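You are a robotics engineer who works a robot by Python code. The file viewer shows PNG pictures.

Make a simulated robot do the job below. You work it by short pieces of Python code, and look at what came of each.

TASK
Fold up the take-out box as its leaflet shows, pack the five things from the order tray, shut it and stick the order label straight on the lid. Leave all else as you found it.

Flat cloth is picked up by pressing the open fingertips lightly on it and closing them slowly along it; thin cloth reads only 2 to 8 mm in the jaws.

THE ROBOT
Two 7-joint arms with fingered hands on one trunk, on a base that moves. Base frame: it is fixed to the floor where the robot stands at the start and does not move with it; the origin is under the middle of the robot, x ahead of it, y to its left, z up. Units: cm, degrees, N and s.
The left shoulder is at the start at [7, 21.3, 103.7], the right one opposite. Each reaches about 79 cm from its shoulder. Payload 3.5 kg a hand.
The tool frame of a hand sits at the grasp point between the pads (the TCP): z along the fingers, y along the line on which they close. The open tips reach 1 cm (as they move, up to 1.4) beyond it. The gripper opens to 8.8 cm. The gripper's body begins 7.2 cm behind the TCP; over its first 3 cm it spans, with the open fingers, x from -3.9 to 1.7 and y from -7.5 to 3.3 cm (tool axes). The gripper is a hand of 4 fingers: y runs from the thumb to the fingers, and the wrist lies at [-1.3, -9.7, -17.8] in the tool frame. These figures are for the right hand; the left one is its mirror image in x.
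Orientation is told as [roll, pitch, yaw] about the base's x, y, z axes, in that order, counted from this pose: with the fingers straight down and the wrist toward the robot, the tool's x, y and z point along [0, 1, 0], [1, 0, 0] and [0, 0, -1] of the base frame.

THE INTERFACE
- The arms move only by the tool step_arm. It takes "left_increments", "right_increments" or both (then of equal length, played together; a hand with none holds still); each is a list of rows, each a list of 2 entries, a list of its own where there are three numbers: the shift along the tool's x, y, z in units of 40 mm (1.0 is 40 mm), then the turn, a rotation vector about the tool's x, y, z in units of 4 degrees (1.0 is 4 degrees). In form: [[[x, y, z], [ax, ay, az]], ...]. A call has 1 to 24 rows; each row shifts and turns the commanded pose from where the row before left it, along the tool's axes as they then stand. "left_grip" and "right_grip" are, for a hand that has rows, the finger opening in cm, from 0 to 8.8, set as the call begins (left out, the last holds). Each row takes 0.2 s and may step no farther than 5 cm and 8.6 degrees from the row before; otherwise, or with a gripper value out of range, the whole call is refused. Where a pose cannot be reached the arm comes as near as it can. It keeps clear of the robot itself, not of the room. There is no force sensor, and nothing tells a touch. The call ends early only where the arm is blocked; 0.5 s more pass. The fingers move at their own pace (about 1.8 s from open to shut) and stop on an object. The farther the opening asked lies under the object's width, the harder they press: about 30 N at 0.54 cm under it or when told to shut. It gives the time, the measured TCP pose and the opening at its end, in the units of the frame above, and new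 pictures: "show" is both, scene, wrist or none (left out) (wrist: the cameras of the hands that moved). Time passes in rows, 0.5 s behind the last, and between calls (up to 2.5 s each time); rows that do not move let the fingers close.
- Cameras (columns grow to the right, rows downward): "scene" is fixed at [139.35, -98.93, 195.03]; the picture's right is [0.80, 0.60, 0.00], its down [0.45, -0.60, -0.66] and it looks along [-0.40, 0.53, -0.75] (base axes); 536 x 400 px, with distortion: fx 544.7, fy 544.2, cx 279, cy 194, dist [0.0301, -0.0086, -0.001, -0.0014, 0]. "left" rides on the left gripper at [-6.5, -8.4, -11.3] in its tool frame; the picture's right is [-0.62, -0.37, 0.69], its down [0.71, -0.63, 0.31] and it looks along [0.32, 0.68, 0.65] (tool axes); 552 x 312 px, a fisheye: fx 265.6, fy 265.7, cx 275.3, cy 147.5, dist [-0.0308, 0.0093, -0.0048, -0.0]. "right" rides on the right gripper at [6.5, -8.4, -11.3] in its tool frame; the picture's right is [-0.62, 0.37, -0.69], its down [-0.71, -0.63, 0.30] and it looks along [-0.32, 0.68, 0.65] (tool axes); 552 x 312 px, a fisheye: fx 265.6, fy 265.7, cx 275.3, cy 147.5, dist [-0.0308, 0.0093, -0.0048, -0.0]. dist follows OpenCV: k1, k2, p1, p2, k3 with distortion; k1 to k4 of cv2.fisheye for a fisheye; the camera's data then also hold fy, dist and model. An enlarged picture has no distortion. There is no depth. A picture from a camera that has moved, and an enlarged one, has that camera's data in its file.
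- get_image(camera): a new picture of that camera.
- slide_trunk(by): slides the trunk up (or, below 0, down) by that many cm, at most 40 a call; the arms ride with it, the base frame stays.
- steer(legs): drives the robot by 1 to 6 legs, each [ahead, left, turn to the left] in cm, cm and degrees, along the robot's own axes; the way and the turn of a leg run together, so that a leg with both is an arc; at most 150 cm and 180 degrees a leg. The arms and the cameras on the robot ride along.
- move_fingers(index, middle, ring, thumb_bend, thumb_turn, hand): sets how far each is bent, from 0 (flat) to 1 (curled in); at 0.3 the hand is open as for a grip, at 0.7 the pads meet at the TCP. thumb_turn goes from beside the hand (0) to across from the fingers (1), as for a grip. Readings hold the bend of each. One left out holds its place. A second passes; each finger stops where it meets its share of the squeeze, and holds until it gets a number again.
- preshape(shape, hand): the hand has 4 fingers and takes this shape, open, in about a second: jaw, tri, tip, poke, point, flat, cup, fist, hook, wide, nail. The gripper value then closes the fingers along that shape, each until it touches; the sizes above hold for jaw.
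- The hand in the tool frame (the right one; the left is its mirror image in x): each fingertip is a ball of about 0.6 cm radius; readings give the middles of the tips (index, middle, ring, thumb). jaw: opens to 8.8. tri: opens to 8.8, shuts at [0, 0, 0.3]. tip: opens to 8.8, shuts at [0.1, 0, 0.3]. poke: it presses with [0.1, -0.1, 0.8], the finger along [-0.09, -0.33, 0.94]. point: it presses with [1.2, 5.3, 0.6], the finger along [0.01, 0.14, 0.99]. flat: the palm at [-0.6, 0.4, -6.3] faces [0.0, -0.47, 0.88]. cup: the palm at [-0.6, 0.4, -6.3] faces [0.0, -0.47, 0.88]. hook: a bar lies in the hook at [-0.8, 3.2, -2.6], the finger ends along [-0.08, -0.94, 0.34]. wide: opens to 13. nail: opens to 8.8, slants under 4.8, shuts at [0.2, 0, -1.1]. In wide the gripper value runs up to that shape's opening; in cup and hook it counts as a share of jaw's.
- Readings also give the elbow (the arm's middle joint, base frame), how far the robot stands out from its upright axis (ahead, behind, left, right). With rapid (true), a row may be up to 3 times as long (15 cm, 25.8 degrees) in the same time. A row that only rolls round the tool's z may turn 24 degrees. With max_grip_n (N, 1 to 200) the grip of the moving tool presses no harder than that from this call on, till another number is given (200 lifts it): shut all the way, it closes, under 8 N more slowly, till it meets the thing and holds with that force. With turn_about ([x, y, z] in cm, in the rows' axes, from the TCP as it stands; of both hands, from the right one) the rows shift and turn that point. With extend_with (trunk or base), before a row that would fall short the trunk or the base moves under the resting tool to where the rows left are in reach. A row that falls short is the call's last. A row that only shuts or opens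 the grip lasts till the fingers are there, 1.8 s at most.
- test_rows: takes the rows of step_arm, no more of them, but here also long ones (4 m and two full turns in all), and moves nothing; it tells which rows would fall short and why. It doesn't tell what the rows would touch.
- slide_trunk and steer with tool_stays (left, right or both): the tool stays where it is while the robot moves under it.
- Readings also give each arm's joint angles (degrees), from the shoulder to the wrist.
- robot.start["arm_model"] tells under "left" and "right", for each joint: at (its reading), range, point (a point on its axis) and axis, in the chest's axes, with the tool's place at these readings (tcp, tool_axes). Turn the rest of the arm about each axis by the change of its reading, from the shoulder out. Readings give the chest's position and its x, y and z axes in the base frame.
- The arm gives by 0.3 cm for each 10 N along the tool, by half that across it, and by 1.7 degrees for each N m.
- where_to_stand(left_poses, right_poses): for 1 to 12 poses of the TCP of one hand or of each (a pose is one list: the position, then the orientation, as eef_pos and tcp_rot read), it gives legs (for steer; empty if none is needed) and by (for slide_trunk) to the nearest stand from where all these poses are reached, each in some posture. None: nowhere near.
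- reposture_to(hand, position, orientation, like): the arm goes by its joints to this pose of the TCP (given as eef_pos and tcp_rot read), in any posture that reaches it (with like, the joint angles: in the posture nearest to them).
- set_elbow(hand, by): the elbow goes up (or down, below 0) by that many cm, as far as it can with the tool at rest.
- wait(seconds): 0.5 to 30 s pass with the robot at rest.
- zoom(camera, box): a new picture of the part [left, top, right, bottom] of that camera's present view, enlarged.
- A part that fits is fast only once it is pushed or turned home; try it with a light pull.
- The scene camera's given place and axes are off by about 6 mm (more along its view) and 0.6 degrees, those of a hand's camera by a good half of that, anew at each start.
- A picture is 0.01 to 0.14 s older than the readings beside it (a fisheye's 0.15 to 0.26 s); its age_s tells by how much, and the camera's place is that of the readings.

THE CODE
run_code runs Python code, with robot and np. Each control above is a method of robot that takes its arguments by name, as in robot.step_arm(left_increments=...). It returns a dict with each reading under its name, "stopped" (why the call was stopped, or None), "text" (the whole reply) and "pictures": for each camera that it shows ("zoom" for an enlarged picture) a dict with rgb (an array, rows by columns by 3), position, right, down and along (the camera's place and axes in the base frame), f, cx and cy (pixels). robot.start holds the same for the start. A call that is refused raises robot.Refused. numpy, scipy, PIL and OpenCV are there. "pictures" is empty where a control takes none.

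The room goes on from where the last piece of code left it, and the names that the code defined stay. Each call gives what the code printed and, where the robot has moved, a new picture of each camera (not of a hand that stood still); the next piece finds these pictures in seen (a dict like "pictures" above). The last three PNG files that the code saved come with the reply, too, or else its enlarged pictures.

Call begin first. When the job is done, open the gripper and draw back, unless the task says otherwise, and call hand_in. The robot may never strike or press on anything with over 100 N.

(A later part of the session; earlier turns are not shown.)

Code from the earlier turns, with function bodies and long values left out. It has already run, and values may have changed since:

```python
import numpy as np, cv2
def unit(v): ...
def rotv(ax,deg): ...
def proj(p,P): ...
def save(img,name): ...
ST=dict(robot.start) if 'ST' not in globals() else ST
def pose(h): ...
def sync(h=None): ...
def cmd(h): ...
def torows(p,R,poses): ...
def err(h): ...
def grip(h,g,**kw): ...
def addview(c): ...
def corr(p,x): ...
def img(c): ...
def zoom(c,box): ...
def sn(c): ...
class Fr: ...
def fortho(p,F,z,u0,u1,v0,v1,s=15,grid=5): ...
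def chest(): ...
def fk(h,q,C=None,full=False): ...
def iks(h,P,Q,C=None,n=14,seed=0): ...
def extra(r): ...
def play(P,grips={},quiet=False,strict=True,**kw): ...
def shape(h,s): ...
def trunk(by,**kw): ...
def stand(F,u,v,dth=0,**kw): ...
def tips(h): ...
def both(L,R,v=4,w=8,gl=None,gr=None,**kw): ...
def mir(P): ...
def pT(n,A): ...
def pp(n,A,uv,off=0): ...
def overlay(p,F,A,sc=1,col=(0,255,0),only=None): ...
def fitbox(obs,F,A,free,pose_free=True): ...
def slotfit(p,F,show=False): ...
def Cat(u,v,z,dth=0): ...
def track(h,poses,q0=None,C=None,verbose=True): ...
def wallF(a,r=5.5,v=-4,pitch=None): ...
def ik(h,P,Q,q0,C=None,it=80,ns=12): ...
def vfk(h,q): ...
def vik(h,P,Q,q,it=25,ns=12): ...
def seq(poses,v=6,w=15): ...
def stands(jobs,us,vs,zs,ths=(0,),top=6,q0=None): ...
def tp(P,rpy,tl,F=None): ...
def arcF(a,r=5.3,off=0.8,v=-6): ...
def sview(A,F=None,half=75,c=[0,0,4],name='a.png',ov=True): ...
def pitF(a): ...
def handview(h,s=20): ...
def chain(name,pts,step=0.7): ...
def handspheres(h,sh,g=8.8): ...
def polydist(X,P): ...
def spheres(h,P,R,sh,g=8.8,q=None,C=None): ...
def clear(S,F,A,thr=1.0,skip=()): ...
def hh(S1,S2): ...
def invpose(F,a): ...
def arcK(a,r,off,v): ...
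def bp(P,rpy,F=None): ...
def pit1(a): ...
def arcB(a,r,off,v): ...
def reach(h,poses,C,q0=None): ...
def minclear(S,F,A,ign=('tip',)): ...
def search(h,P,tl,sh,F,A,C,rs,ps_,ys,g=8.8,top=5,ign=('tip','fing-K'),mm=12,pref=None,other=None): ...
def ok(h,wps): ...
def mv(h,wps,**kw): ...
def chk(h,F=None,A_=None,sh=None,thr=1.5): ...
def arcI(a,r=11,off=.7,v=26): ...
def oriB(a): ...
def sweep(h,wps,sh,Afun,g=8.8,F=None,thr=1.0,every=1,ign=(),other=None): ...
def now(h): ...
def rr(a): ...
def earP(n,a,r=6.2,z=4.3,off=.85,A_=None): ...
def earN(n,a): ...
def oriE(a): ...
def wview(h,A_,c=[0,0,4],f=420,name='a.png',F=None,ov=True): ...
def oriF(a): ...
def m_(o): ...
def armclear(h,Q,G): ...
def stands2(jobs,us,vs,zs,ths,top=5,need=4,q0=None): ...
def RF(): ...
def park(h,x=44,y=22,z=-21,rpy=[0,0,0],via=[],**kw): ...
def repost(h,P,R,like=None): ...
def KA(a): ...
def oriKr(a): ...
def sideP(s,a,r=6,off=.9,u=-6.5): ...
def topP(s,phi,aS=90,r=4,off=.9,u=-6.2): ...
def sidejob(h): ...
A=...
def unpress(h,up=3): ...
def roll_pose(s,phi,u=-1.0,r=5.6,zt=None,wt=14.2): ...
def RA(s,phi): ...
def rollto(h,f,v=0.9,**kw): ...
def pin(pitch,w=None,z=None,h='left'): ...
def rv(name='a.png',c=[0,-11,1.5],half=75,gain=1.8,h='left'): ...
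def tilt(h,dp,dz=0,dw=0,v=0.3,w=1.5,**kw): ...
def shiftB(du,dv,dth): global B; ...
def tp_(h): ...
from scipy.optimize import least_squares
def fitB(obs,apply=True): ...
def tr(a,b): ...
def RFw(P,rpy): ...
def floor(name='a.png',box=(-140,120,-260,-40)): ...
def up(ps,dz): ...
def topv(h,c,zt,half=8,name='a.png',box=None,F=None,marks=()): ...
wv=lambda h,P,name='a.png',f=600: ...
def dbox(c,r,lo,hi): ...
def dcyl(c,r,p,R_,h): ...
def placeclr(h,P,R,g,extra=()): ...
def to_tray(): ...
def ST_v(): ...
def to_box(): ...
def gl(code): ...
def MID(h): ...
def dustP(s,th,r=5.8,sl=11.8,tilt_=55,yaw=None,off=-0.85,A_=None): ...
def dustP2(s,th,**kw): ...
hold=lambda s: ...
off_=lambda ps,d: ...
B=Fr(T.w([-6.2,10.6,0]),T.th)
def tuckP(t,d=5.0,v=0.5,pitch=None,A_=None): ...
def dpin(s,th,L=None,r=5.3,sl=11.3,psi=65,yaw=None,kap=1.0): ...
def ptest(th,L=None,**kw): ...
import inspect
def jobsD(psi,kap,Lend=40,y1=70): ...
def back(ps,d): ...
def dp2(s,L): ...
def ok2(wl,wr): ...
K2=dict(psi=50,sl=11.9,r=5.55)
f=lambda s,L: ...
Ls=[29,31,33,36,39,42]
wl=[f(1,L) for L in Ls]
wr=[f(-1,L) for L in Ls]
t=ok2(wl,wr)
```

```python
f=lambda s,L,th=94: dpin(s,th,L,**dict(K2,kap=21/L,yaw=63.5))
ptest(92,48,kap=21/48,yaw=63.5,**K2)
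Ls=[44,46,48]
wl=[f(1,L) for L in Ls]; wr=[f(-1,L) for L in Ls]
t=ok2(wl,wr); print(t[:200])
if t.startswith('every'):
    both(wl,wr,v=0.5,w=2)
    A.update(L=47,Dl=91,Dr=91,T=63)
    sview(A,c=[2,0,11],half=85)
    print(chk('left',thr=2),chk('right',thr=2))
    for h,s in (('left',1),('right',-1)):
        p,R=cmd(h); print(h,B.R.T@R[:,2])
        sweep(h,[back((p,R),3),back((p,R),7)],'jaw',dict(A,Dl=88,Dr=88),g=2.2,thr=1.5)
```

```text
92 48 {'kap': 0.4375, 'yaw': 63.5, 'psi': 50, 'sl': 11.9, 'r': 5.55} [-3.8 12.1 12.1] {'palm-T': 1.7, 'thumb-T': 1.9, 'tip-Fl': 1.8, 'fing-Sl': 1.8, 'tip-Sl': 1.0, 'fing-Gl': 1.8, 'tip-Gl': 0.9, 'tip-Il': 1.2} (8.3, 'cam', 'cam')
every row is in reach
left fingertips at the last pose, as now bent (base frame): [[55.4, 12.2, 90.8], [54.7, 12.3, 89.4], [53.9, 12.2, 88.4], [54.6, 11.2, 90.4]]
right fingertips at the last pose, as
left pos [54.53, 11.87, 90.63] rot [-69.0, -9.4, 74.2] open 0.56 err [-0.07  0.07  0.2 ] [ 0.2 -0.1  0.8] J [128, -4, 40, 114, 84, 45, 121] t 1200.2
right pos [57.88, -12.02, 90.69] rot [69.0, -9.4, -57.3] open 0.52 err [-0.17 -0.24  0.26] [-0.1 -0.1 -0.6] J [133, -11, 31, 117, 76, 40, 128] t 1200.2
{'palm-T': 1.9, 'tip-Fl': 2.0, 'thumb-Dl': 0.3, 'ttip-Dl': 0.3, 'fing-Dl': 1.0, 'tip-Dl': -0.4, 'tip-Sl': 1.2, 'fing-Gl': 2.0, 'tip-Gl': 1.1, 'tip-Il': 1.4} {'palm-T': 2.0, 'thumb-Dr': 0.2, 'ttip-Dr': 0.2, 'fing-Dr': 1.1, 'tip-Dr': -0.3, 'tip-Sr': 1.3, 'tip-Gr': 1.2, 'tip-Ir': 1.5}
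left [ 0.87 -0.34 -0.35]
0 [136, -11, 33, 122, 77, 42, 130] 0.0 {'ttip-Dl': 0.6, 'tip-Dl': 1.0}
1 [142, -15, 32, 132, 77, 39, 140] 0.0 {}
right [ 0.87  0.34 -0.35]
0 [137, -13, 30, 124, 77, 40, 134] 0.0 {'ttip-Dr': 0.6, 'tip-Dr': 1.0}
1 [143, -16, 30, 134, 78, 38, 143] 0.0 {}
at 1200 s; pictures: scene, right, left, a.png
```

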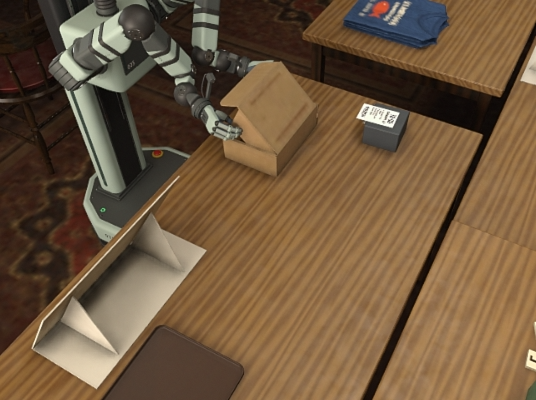

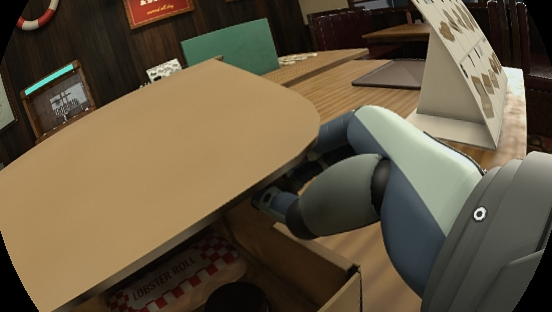

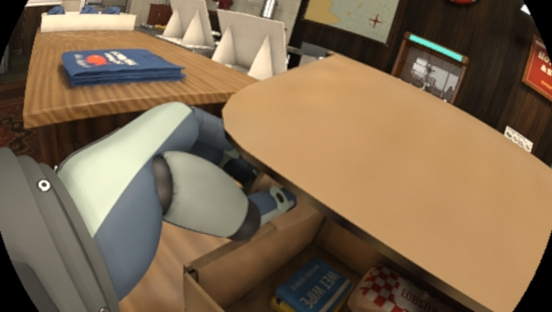

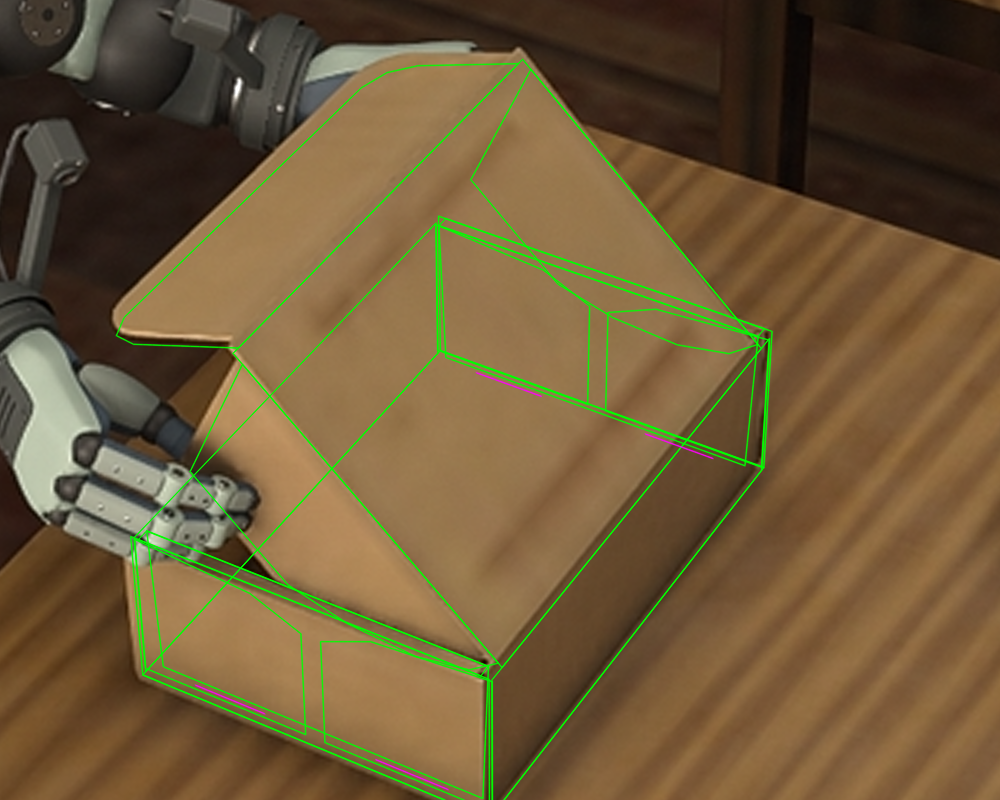

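```python
grip('left',2.2)
p,R=cmd('left')
w=[(p-R[:,2]*3+B.R@[0,0.2,0.2],R),(p-R[:,2]*5.5+B.R@[0,1,0.5],R)]
mv('left',w,v=1)
sview(A,c=[2,0,11],half=85)
```

```text
left pos [54.72, 11.43, 90.3] rot [-68.4, -9.1, 73.0] open 2.43 err [ 0.12 -0.37 -0.13] [ 0.1  0.6 -0.3] J [128, -3, 40, 114, 82, 46, 119] t 1201.8
left hand would fall short: row 1 (row 1: the arm would meet the other arm; short by 2.2 cm and 0.0 degrees; another posture of the arm reaches the last pose; with extend_with the robot looks for a place from which the rows are in reach)
Traceback (most recent call last):
  File "code251", line 4, in <module>
    mv('left',w,v=1)
    ~~^^^^^^^^^^^^^^
  File "code48", line 9, in mv
    if not ok(h,wps): raise RuntimeError('not in reach; nothing moved')
                      ^^^^^^^^^^^^^^^^^^^^^^^^^^^^^^^^^^^^^^^^^^^^^^^^^
RuntimeError: not in reach; nothing moved
at 1202 s; pictures: scene, left
```

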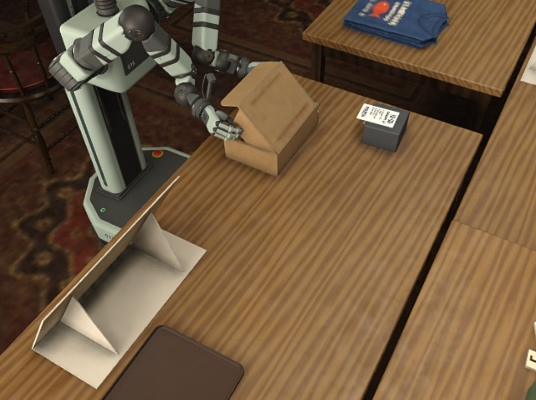

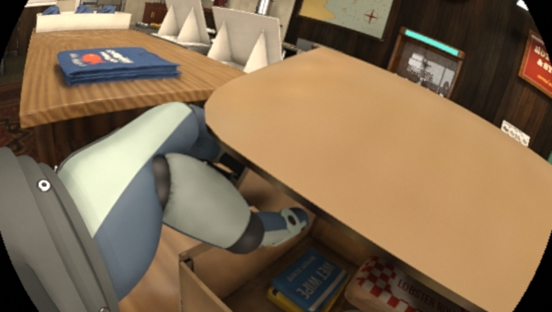

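```python
z=sview(A,c=[2,0,11],half=85)
p,R=cmd('left')
for dy in (4,8,12):
    R1=rotv([0,0,1],-dy)@R; R2=rotv([0,0,1],-dy*2)@R
    w=[(p-R[:,2]*1+B.R@[0,0.3,0.1],rotv([0,0,1],-dy*0.6)@R),(p-R[:,2]*3+B.R@[0,0.5,0.2],R1),(p-R[:,2]*5.5+B.R@[0,1.5,0.5],R2)]
    print(dy,ok('left',w))
print(err('right'),ST['right_opening'])
```

```text
4 True
8 True
12 True
(array([-0.05, -0.17,  0.1 ]), array([-0.1,  0.3, -0.4])) 0.58
at 1202 s; pictures: scene, a.png
```

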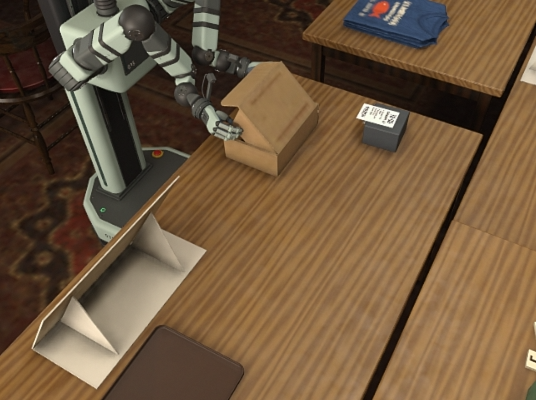

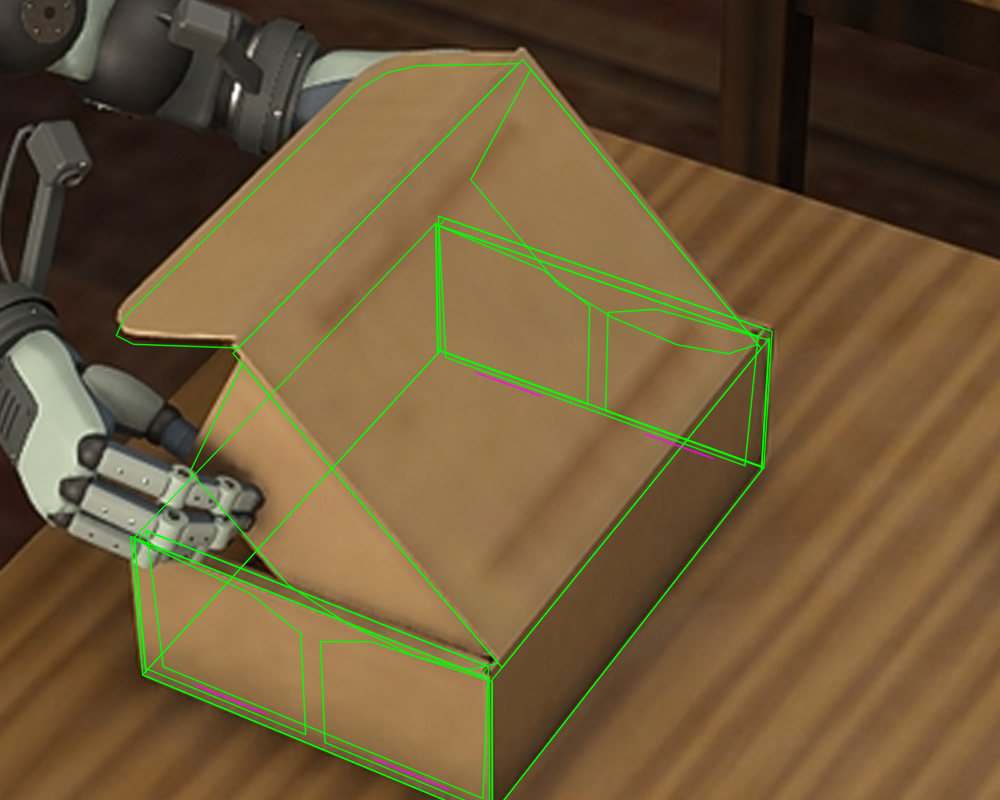

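```python
dy=4
R1=rotv([0,0,1],-dy)@R; R2=rotv([0,0,1],-dy*2.5)@R
w=[(p-R[:,2]*1+B.R@[0,0.4,0.1],rotv([0,0,1],-dy*0.6)@R),(p-R[:,2]*3+B.R@[0,0.7,0.2],R1),(p-R[:,2]*6+B.R@[0,2,0.5],R2)]
sweep('left',w,'jaw',dict(A,Dl=88),g=2.4,thr=1.5)
mv('left',w,v=1,w=3)
sview(A,c=[2,0,11],half=85)
```

```text
0 [132, -6, 35, 118, 76, 47, 121] 0.0 {'thumb-Dl': 0.6, 'ttip-Dl': 0.6, 'tip-Dl': 0.8}
1 [136, -6, 32, 125, 74, 48, 125] 0.0 {'ttip-Dl': 0.3}
2 [142, 4, 29, 134, 66, 58, 115] 0.0 {}
left pos [48.9, 14.93, 93.0] rot [-68.5, -9.0, 63.1] open 2.31 err [ 0.06 -0.12 -0.06] [ 0.   0.5 -0.2] J [144, 3, 28, 135, 62, 58, 113] t 1204.1
at 1204 s; pictures: scene, left, a.png
```

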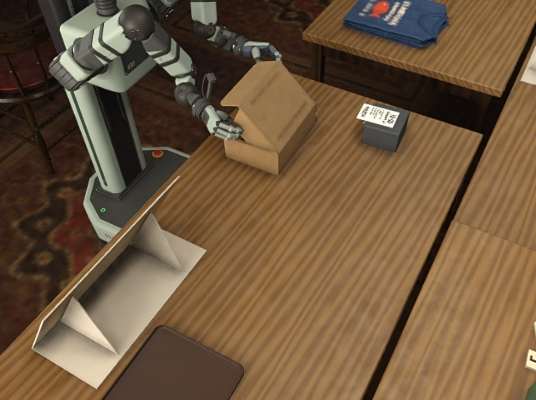

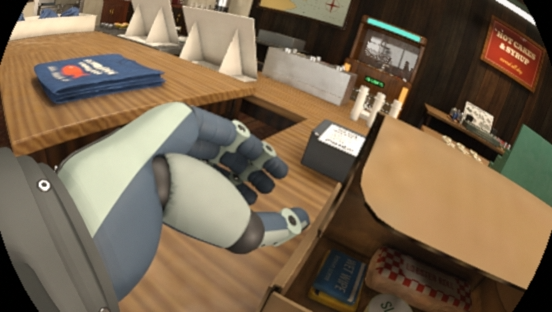

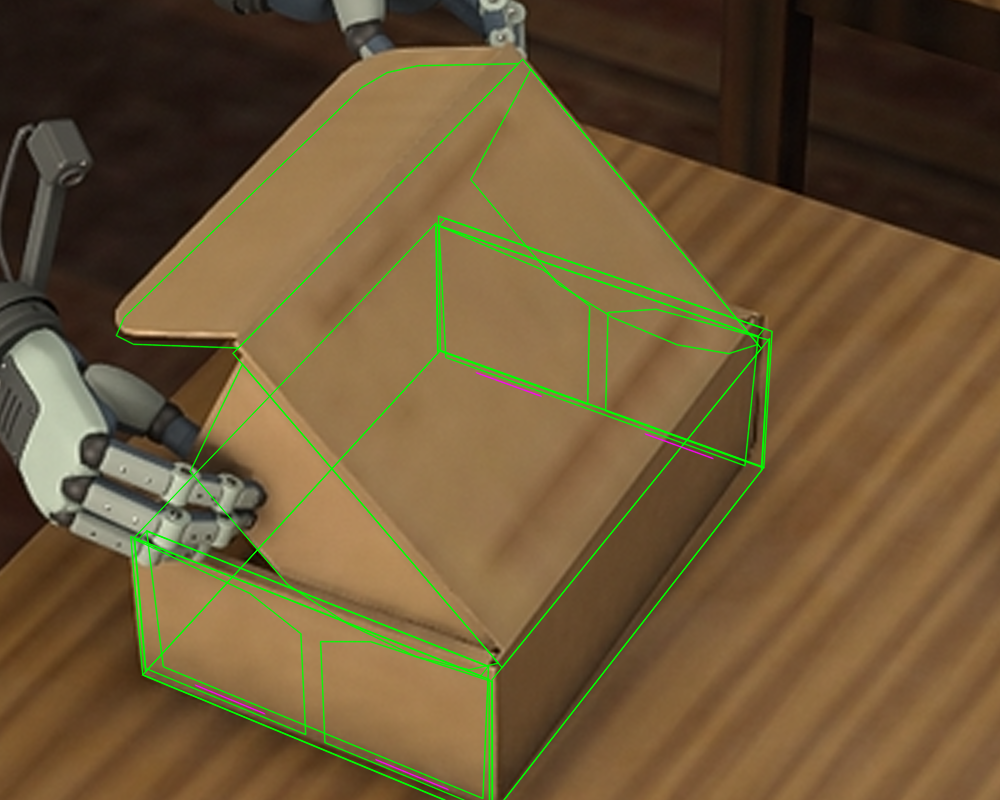

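```python
grip('right',2.4)
sview(A,c=[2,0,11],half=85)
```

```text
right pos [57.91, -11.69, 90.24] rot [68.2, -9.0, -55.9] open 2.47 err [-0.14  0.09 -0.19] [-0.2  0.7  0.7] J [133, -10, 31, 117, 75, 41, 126] t 1206.3
at 1206 s; pictures: scene, right, a.png
```

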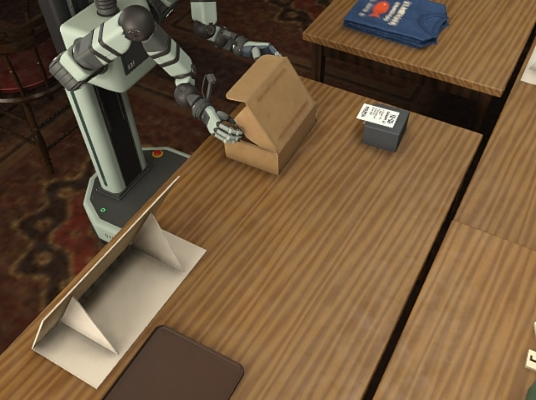

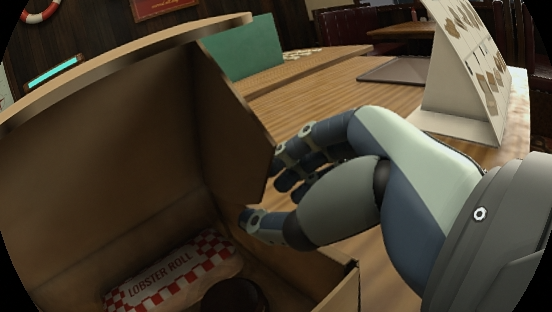

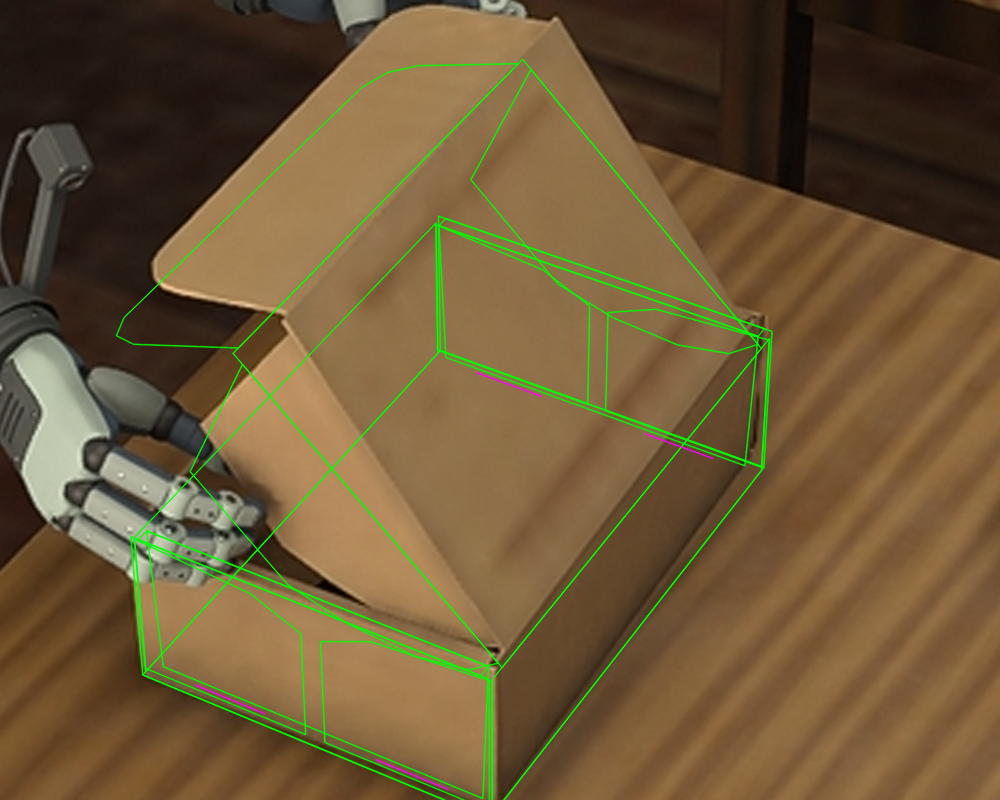

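```python
A.update(L=36,Dl=87,Dr=87)
p,R=cmd('right')
R1=rotv([0,0,1],4)@R; R2=rotv([0,0,1],10)@R
w=[(p-R[:,2]*1+B.R@[0,-0.3,0.1],rotv([0,0,1],2.4)@R),(p-R[:,2]*3+B.R@[0,-0.7,0.2],R1),(p-R[:,2]*6+B.R@[0,-2,0.5],R2)]
sweep('right',w,'jaw',A,g=2.4,thr=1.5)
mv('right',w,v=1,w=3)
wl=[bp([-11,21,16],[-62,-5,35]),bp([-9,27,22],[-52,0,15])]
wr=[bp([-11,-21,16],[62,-5,-35]),bp([-9,-27,22],[52,0,-15])]
sweep('left',wl,'jaw',A,g=2.4,thr=2.5); sweep('right',wr,'jaw',A,g=2.4,thr=2.5)
print(ok2(wl,wr)[:30])
```

```text
0 [134, -9, 31, 121, 75, 45, 126] 0.0 {'tip-Dr': 0.5}
1 [137, -8, 29, 127, 74, 47, 130] 0.0 {}
2 [143, 0, 26, 136, 68, 58, 123] 0.0 {}
right pos [53.47, -16.57, 92.87] rot [68.3, -8.8, -45.8] open 2.47 err [-0.   -0.02 -0.19] [-0.2  0.7  0.8] J [146, -1, 24, 137, 62, 57, 119] t 1208.7
0 [159, 61, 17, 134, 11, 33, 10] 0.0 {}
1 [150, 71, 47, 106, 36, -15, -10] 0.0 {}
0 [164, 64, 13, 136, 13, 34, 10] 0.0 {}
1 [147, 76, 55, 107, 43, -13, -12] 0.0 {}
every row is in reach
left fin
at 1209 s; pictures: scene, right
```

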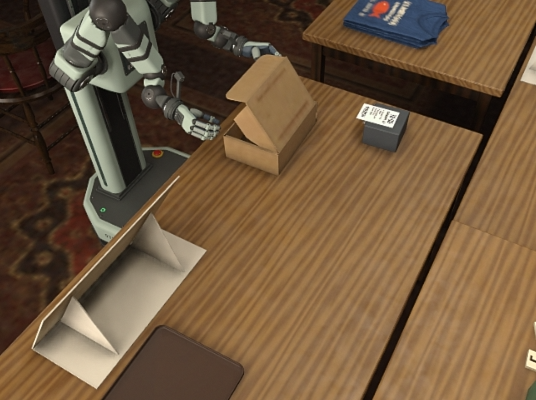

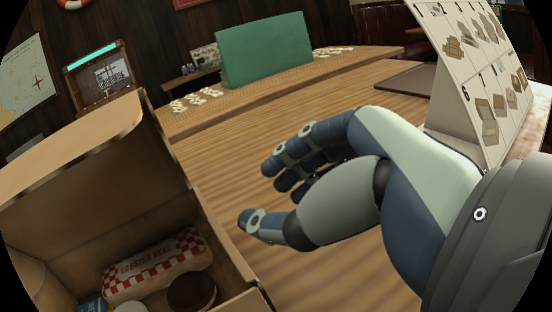

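```python
both(wl,wr,v=3,w=6)
a=wview('left',A,c=[-2,2,11],f=600,name='a.png'); b=wview('right',A,c=[-2,-2,11],f=600,name='b.png'); z=sview(A,c=[2,0,11],half=85,name='c.png')
```

```text
left pos [47.46, 25.75, 100.16] rot [-51.9, 0.3, 22.9] open 2.31 err [ 0.19 -0.22 -0.17] [-0.   0.3 -0.4] J [168, 33, -13, 106, -25, -18, 16] t 1211.0
right pos [55.1, -27.28, 100.18] rot [51.6, 0.6, -6.0] open 2.47 err [-0.    0.18 -0.15] [-0.3  0.6  0.7] J [167, 25, -25, 108, -38, -15, 20] t 1211.0
at 1211 s; pictures: scene, right, left, a.png, b.png, c.png
```

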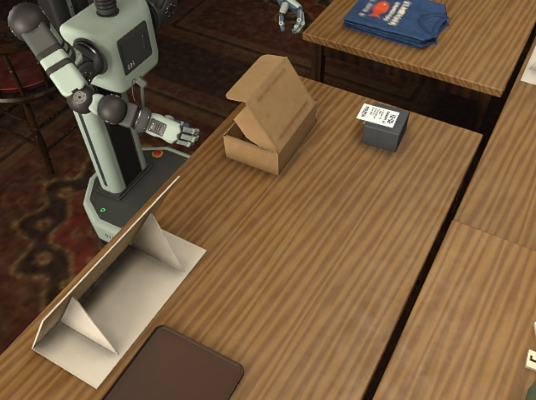

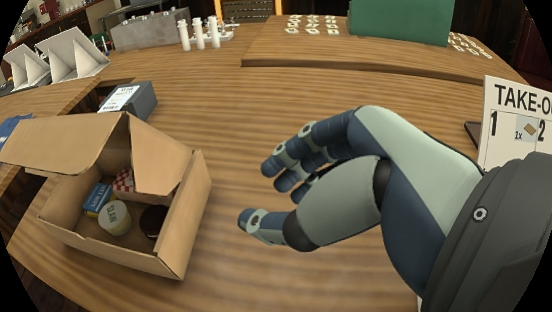

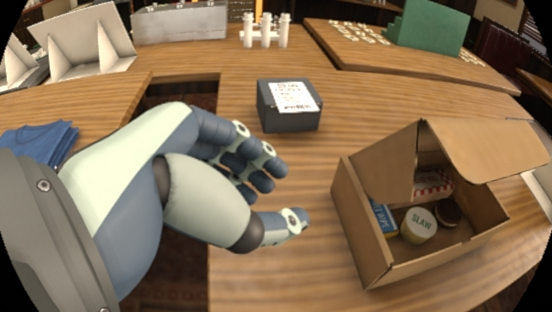

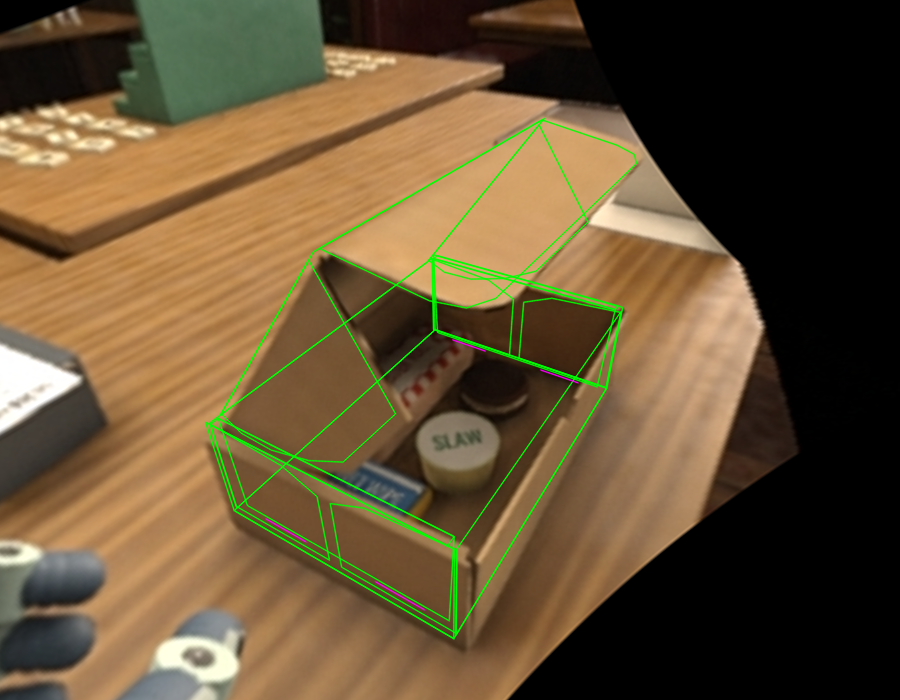

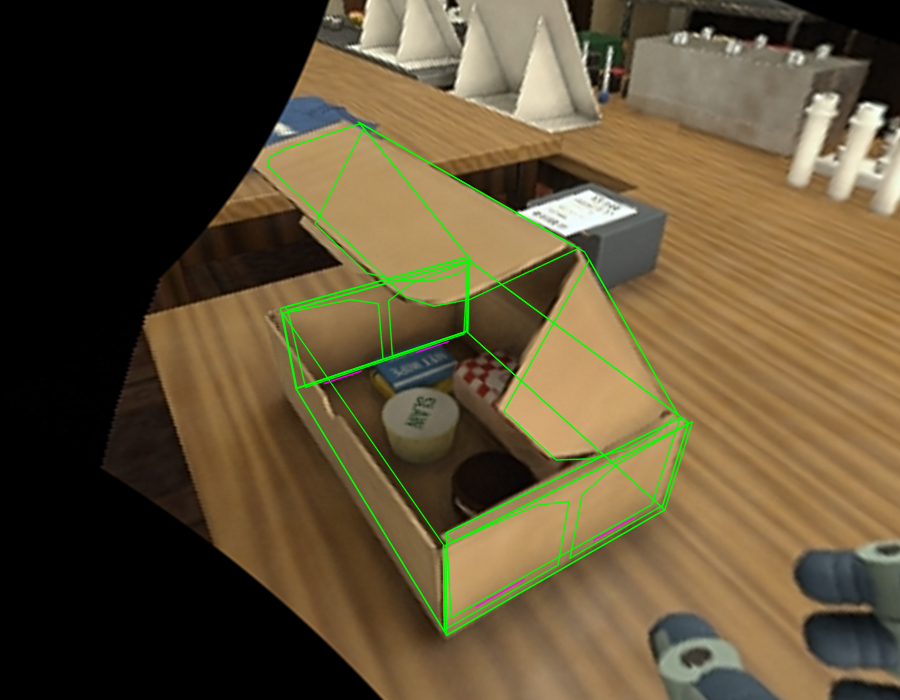

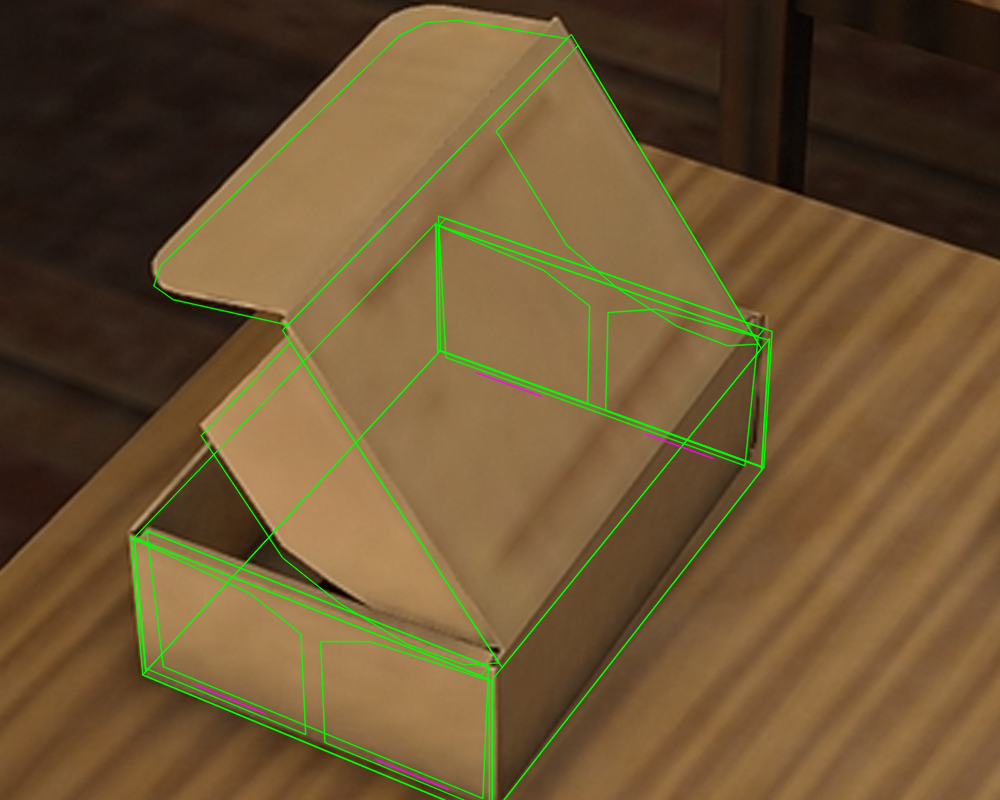

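```python
def fitBA(obs,keys,apply=True):
    def f(x):
        F=Fr(B.w([x[0],x[1],0]),B.th+x[2]); A_=dict(A,**dict(zip(keys,x[3:])))
        o=[]
        for p,px,P in obs:
            Q=F.w(pp(P[0],A_,P[1]) if isinstance(P[0],str) else P)
            o.append((proj(p,Q)[0]-np.array(px))*np.linalg.norm(Q-p['position'])/p['f'])
        return np.concatenate(o)
    r=least_squares(f,[0,0,0]+[A[k] for k in keys]); print(r.x.round(2),'res cm',r.fun.round(2))
    if apply: shiftB(*r.x[:3]); A.update(dict(zip(keys,[float(v) for v in r.x[3:]])))
obs=[(a,(468,648),(-9.1,13.4,-.2)),(a,(235,520),(9.1,13.4,-.2)),(a,(322,252),('L',(34.6,12.2))),(a,(545,120),('L',(34.6,-12.2))),
     (b,(446,637),(-9.1,-13.4,-.2)),(b,(664,510),(9.1,-13.4,-.2)),(b,(580,247),('L',(34.6,-12.2))),(b,(353,123),('L',(34.6,12.2))),(b,(268,315),(-9.1,13.05,8.15)),
     (z,(556,18),('L',(34.6,12.2))),(z,(285,317),('L',(34.6,-12.2)))]
fitBA(obs,['L'])
save(overlay(a,B,A),'a.png'); save(overlay(b,B,A),'b.png'); save(overlay(z,B,A),'c.png')
```

```text
[-0.47  0.17  1.45 35.44] res cm [-0.09  0.03  0.08  0.08 -0.01  0.1  -0.13 -0.22 -0.13  0.23 -0.3  -0.13  0.08  0.05 -0.32 -0.16  0.24  0.02  0.17  0.39 -0.07  0.36]
B [-6.03 10.5   0.  ] 1.03
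at 1211 s; pictures: a.png, b.png, c.png
```

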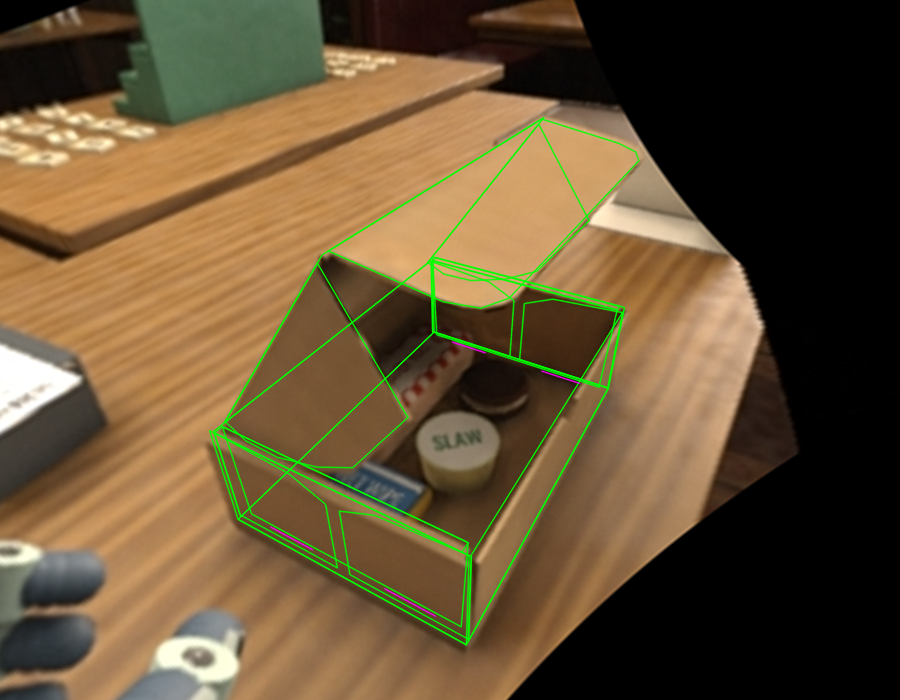

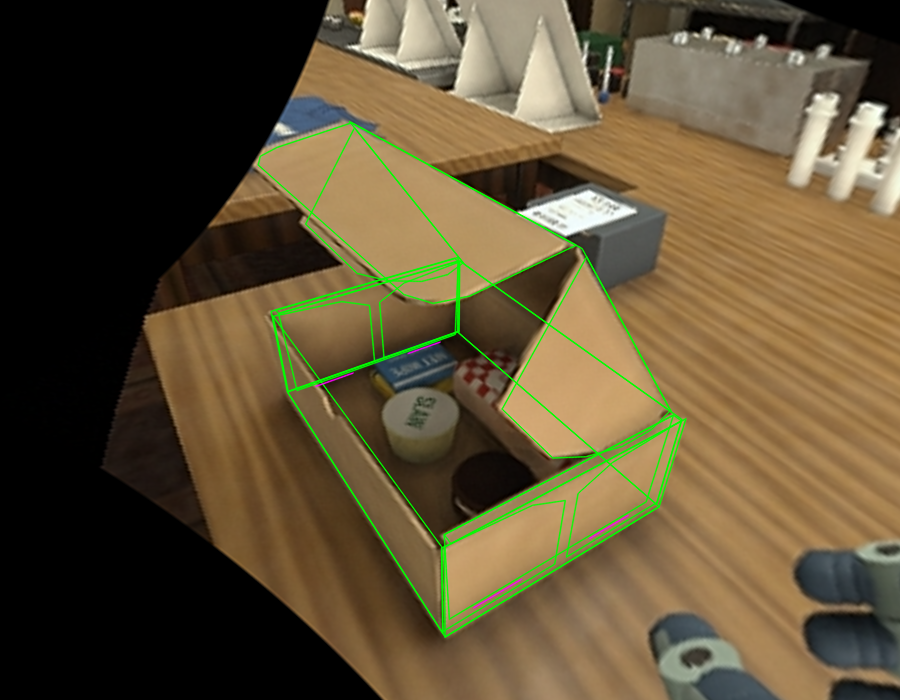

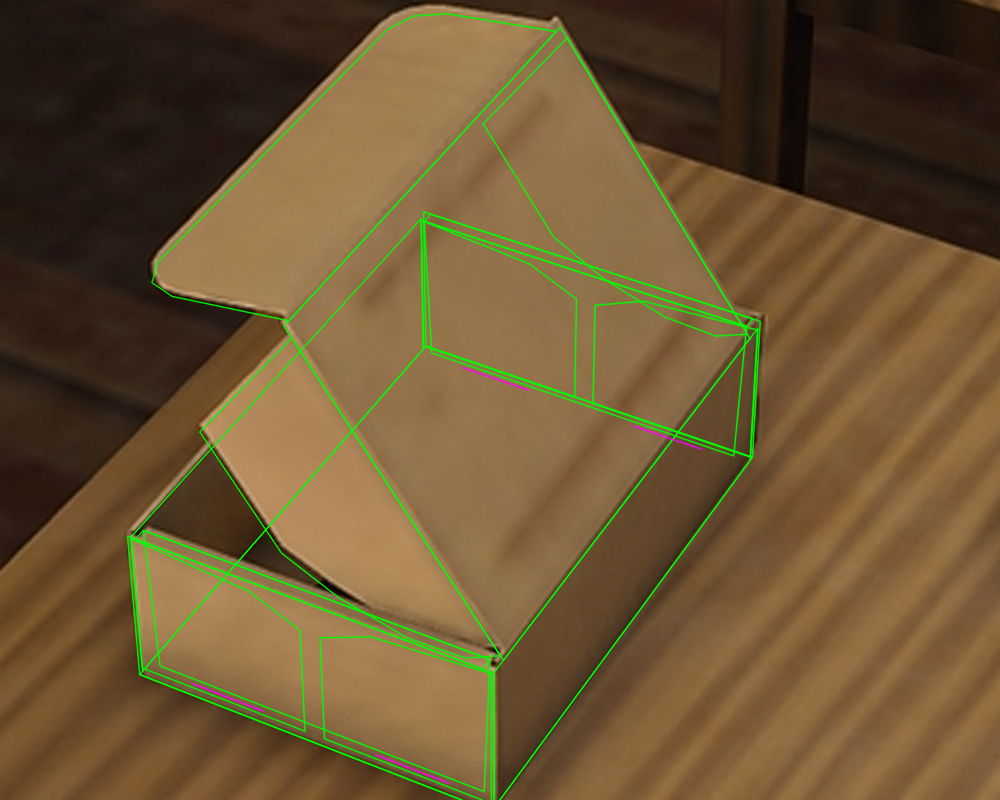

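```python
TIPS={'right':np.array([[0.5,0.6,0.3],[-0.9,0.6,0.3],[-2.3,0.6,0],[0,-0.7,0.3]])}
TIPS['left']=TIPS['right']*[-1,1,1]
def touch(h,n,A_,xy,rpy,gap=0.0):
    q=B.w(pp(n,A_,xy,0)); nn=unit(B.w(pp(n,A_,xy,-1))-q); R=B.rot(rpy)
    c=TIPS[h]@R.T; m=c[[0,3]].mean(0); d=min((c-m)@nn)
    return (q+nn*(0.7+gap-d)-m,R)
oL=[-15,-5,-70]; oR=[0,-50,15]
def lidP(L,gap=0,sl=13.5,v=4.5,o=None): return touch('left','L',dict(A,L=L),(17.15+sl,v),o or oL,gap)
def tkP(L,t,gap=0,d=4.2,v=-2.5,o=None): return touch('right','T',dict(A,L=L,T=t),(34.6+d,v),o or oR,gap)
for L,t in ((35,63),(52,63),(52,85),(52,106),(62,106),(69,105)):
    A_=dict(A,L=L,T=t); Sl=spheres('left',*lidP(L),'jaw',0); Sr=spheres('right',*tkP(L,t),'jaw',0)
    print(L,t,B.l(lidP(L)[0]).round(1),B.l(tkP(L,t)[0]).round(1),'tip',pp('T',A_,(42.3,0)).round(1),clear(Sl,B,A_,1.2),clear(Sr,B,A_,1.2),hh(Sl,Sr))
J={'left':[lidP(35,4),lidP(35),lidP(52),lidP(70),lidP(90)],'right':[tkP(52,63,4),tkP(52,63),tkP(52,106),tkP(69,105),tkP(69,105,5)]}
stands2(J,[-84,-80,-76,-72,-68],[0,5,10.5,16,22],[100,107,114,121,127],[-15,0,15],top=8)
```

```text
35 63 [ 2.2  4.6 19.9] [-5.5 -2.8 23.2] tip [-8.6  0.  21.4] {'thumb-L': 0.7, 'ttip-L': -0.0, 'fing-L': 1.2, 'tip-L': 0.0} {'thumb-T': 0.5, 'ttip-T': 0.0, 'tip-T': 0.7} (7.9, 'fing', 'tip')
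52 63 [-0.8  4.6 17.3] [-9.1 -2.8 18.3] tip [-11.7   0.   15.6] {'thumb-L': 1.0, 'ttip-L': -0.0, 'tip-L': 0.1} {'thumb-T': 0.9, 'ttip-T': 0.0, 'tip-T': 0.4} (8.2, 'fing', 'tip')
52 85 [-0.8  4.6 17.3] [-8.4 -2.8 16.6] tip [-10.    0.   13.3] {'thumb-L': 1.0, 'ttip-L': -0.0, 'tip-L': 0.1} {'ttip-T': 0.1, 'fing-T': 0.7, 'tip-T': -0.1} (7.5, 'fing', 'fing')
52 106 [-0.8  4.6 17.3] [-7.6 -2.8 15.7] tip [-7.6  0.  11.8] {'thumb-L': 1.0, 'ttip-L': -0.0, 'tip-L': 0.1} {'ttip-T': 0.6, 'fing-T': 0.2, 'tip-T': -0.1} (6.9, 'fing', 'fing')
62 106 [-2.2  4.6 15.4] [-8.8 -2.8 12.8] tip [-8.   0.   8.8] {'thumb-L': 1.2, 'ttip-L': -0.0, 'tip-L': 0.1} {'fing-L': 0.9, 'ttip-T': 0.8, 'fing-T': -0.1, 'tip-T': -0.1} (6.9, 'fing', 'fing')
69 105 [-3.   4.6 14. ] [-9.3 -2.8 10.6] tip [-8.1  0.   6.7] {'ttip-L': -0.0, 'tip-L': 0.1} {'fing-L': 0.6, 'ttip-T': 1.0, 'fing-T': -0.3, 'tip-T': -0.2} (6.9, 'tip', 'fing')
[-68.0, 22.0, 114.0, -15.0] margin 17 clr 26.1 | l 17 [104, 12, 39, 31, -4, -65, -51]->[107, 24, 36, 76, -4, -30, -60] | r 22 [103, 34, 44, 122, -46, 49, -102]->[69, 37, 56, 116, -61, 35, -131]
[-68.0, 22.0, 121.0, -15.0] margin 16 clr 26.1 | l 16 [96, 12, 40, 29, -6, -60, -54]->[97, 21, 35, 68, -7, -28, -63] | r 23 [86, 32, 46, 114, -57, 42, -115]->[57, 34, 60, 104, -61, 26, -130]
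[-68.0, 16.0, 121.0, -15.0] margin 15 clr 26.1 | l 22 [100, 20, 35, 38, -13, -59, -53]->[100, 27, 27, 73, -15, -30, -63] | r 15 [92, 14, 36, 111, -69, 56, -112]->[55, 24, 60, 101, -66, 33, -135]
[-68.0, 16.0, 114.0, -15.0] margin 15 clr 26.1 | l 23 [108, 21, 35, 40, -10, -64, -51]->[112, 29, 27, 80, -10, -32, -61] | r 15 [105, 19, 41, 120, -51, 60, -98]->[68, 25, 56, 114, -69, 43, -138]
[-68.0, 5.0, 107.0, -15.0] margin 13 clr 26.1 | l 21 [115, 30, 32, 36, -12, -78, -52]->[129, 38, 10, 84, -18, -44, -61] | r 13 [110, 6, 74, 115, 29, 70, -39]->[112, -10, 41, 116, -20, 84, -54]
[-68.0, 16.0, 107.0, -15.0] margin 13 clr 26.1 | l 19 [113, 19, 37, 34, -5, -72, -49]->[121, 31, 29, 84, -4, -36, -59] | r 13 [115, 27, 56, 125, -13, 60, -72]->[84, 24, 50, 123, -71, 54, -134]
[-68.0, 16.0, 127.0, -15.0] margin 12 clr 26.1 | l 18 [91, 19, 38, 31, -11, -59, -58]->[89, 25, 31, 63, -16, -30, -66] | r 12 [81, 13, 36, 101, -72, 50, -115]->[48, 20, 60, 87, -65, 26, -129]
[-68.0, 0.0, 107.0, -15.0] margin 12 clr 26.1 | l 18 [114, 34, 33, 31, -10, -84, -57]->[131, 42, 5, 82, -20, -49, -64] | r 12 [106, -3, 81, 107, 39, 71, -36]->[103, -10, 54, 110, -4, 84, -54]
at 1211 s; pictures: none, as the robot has not moved
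```

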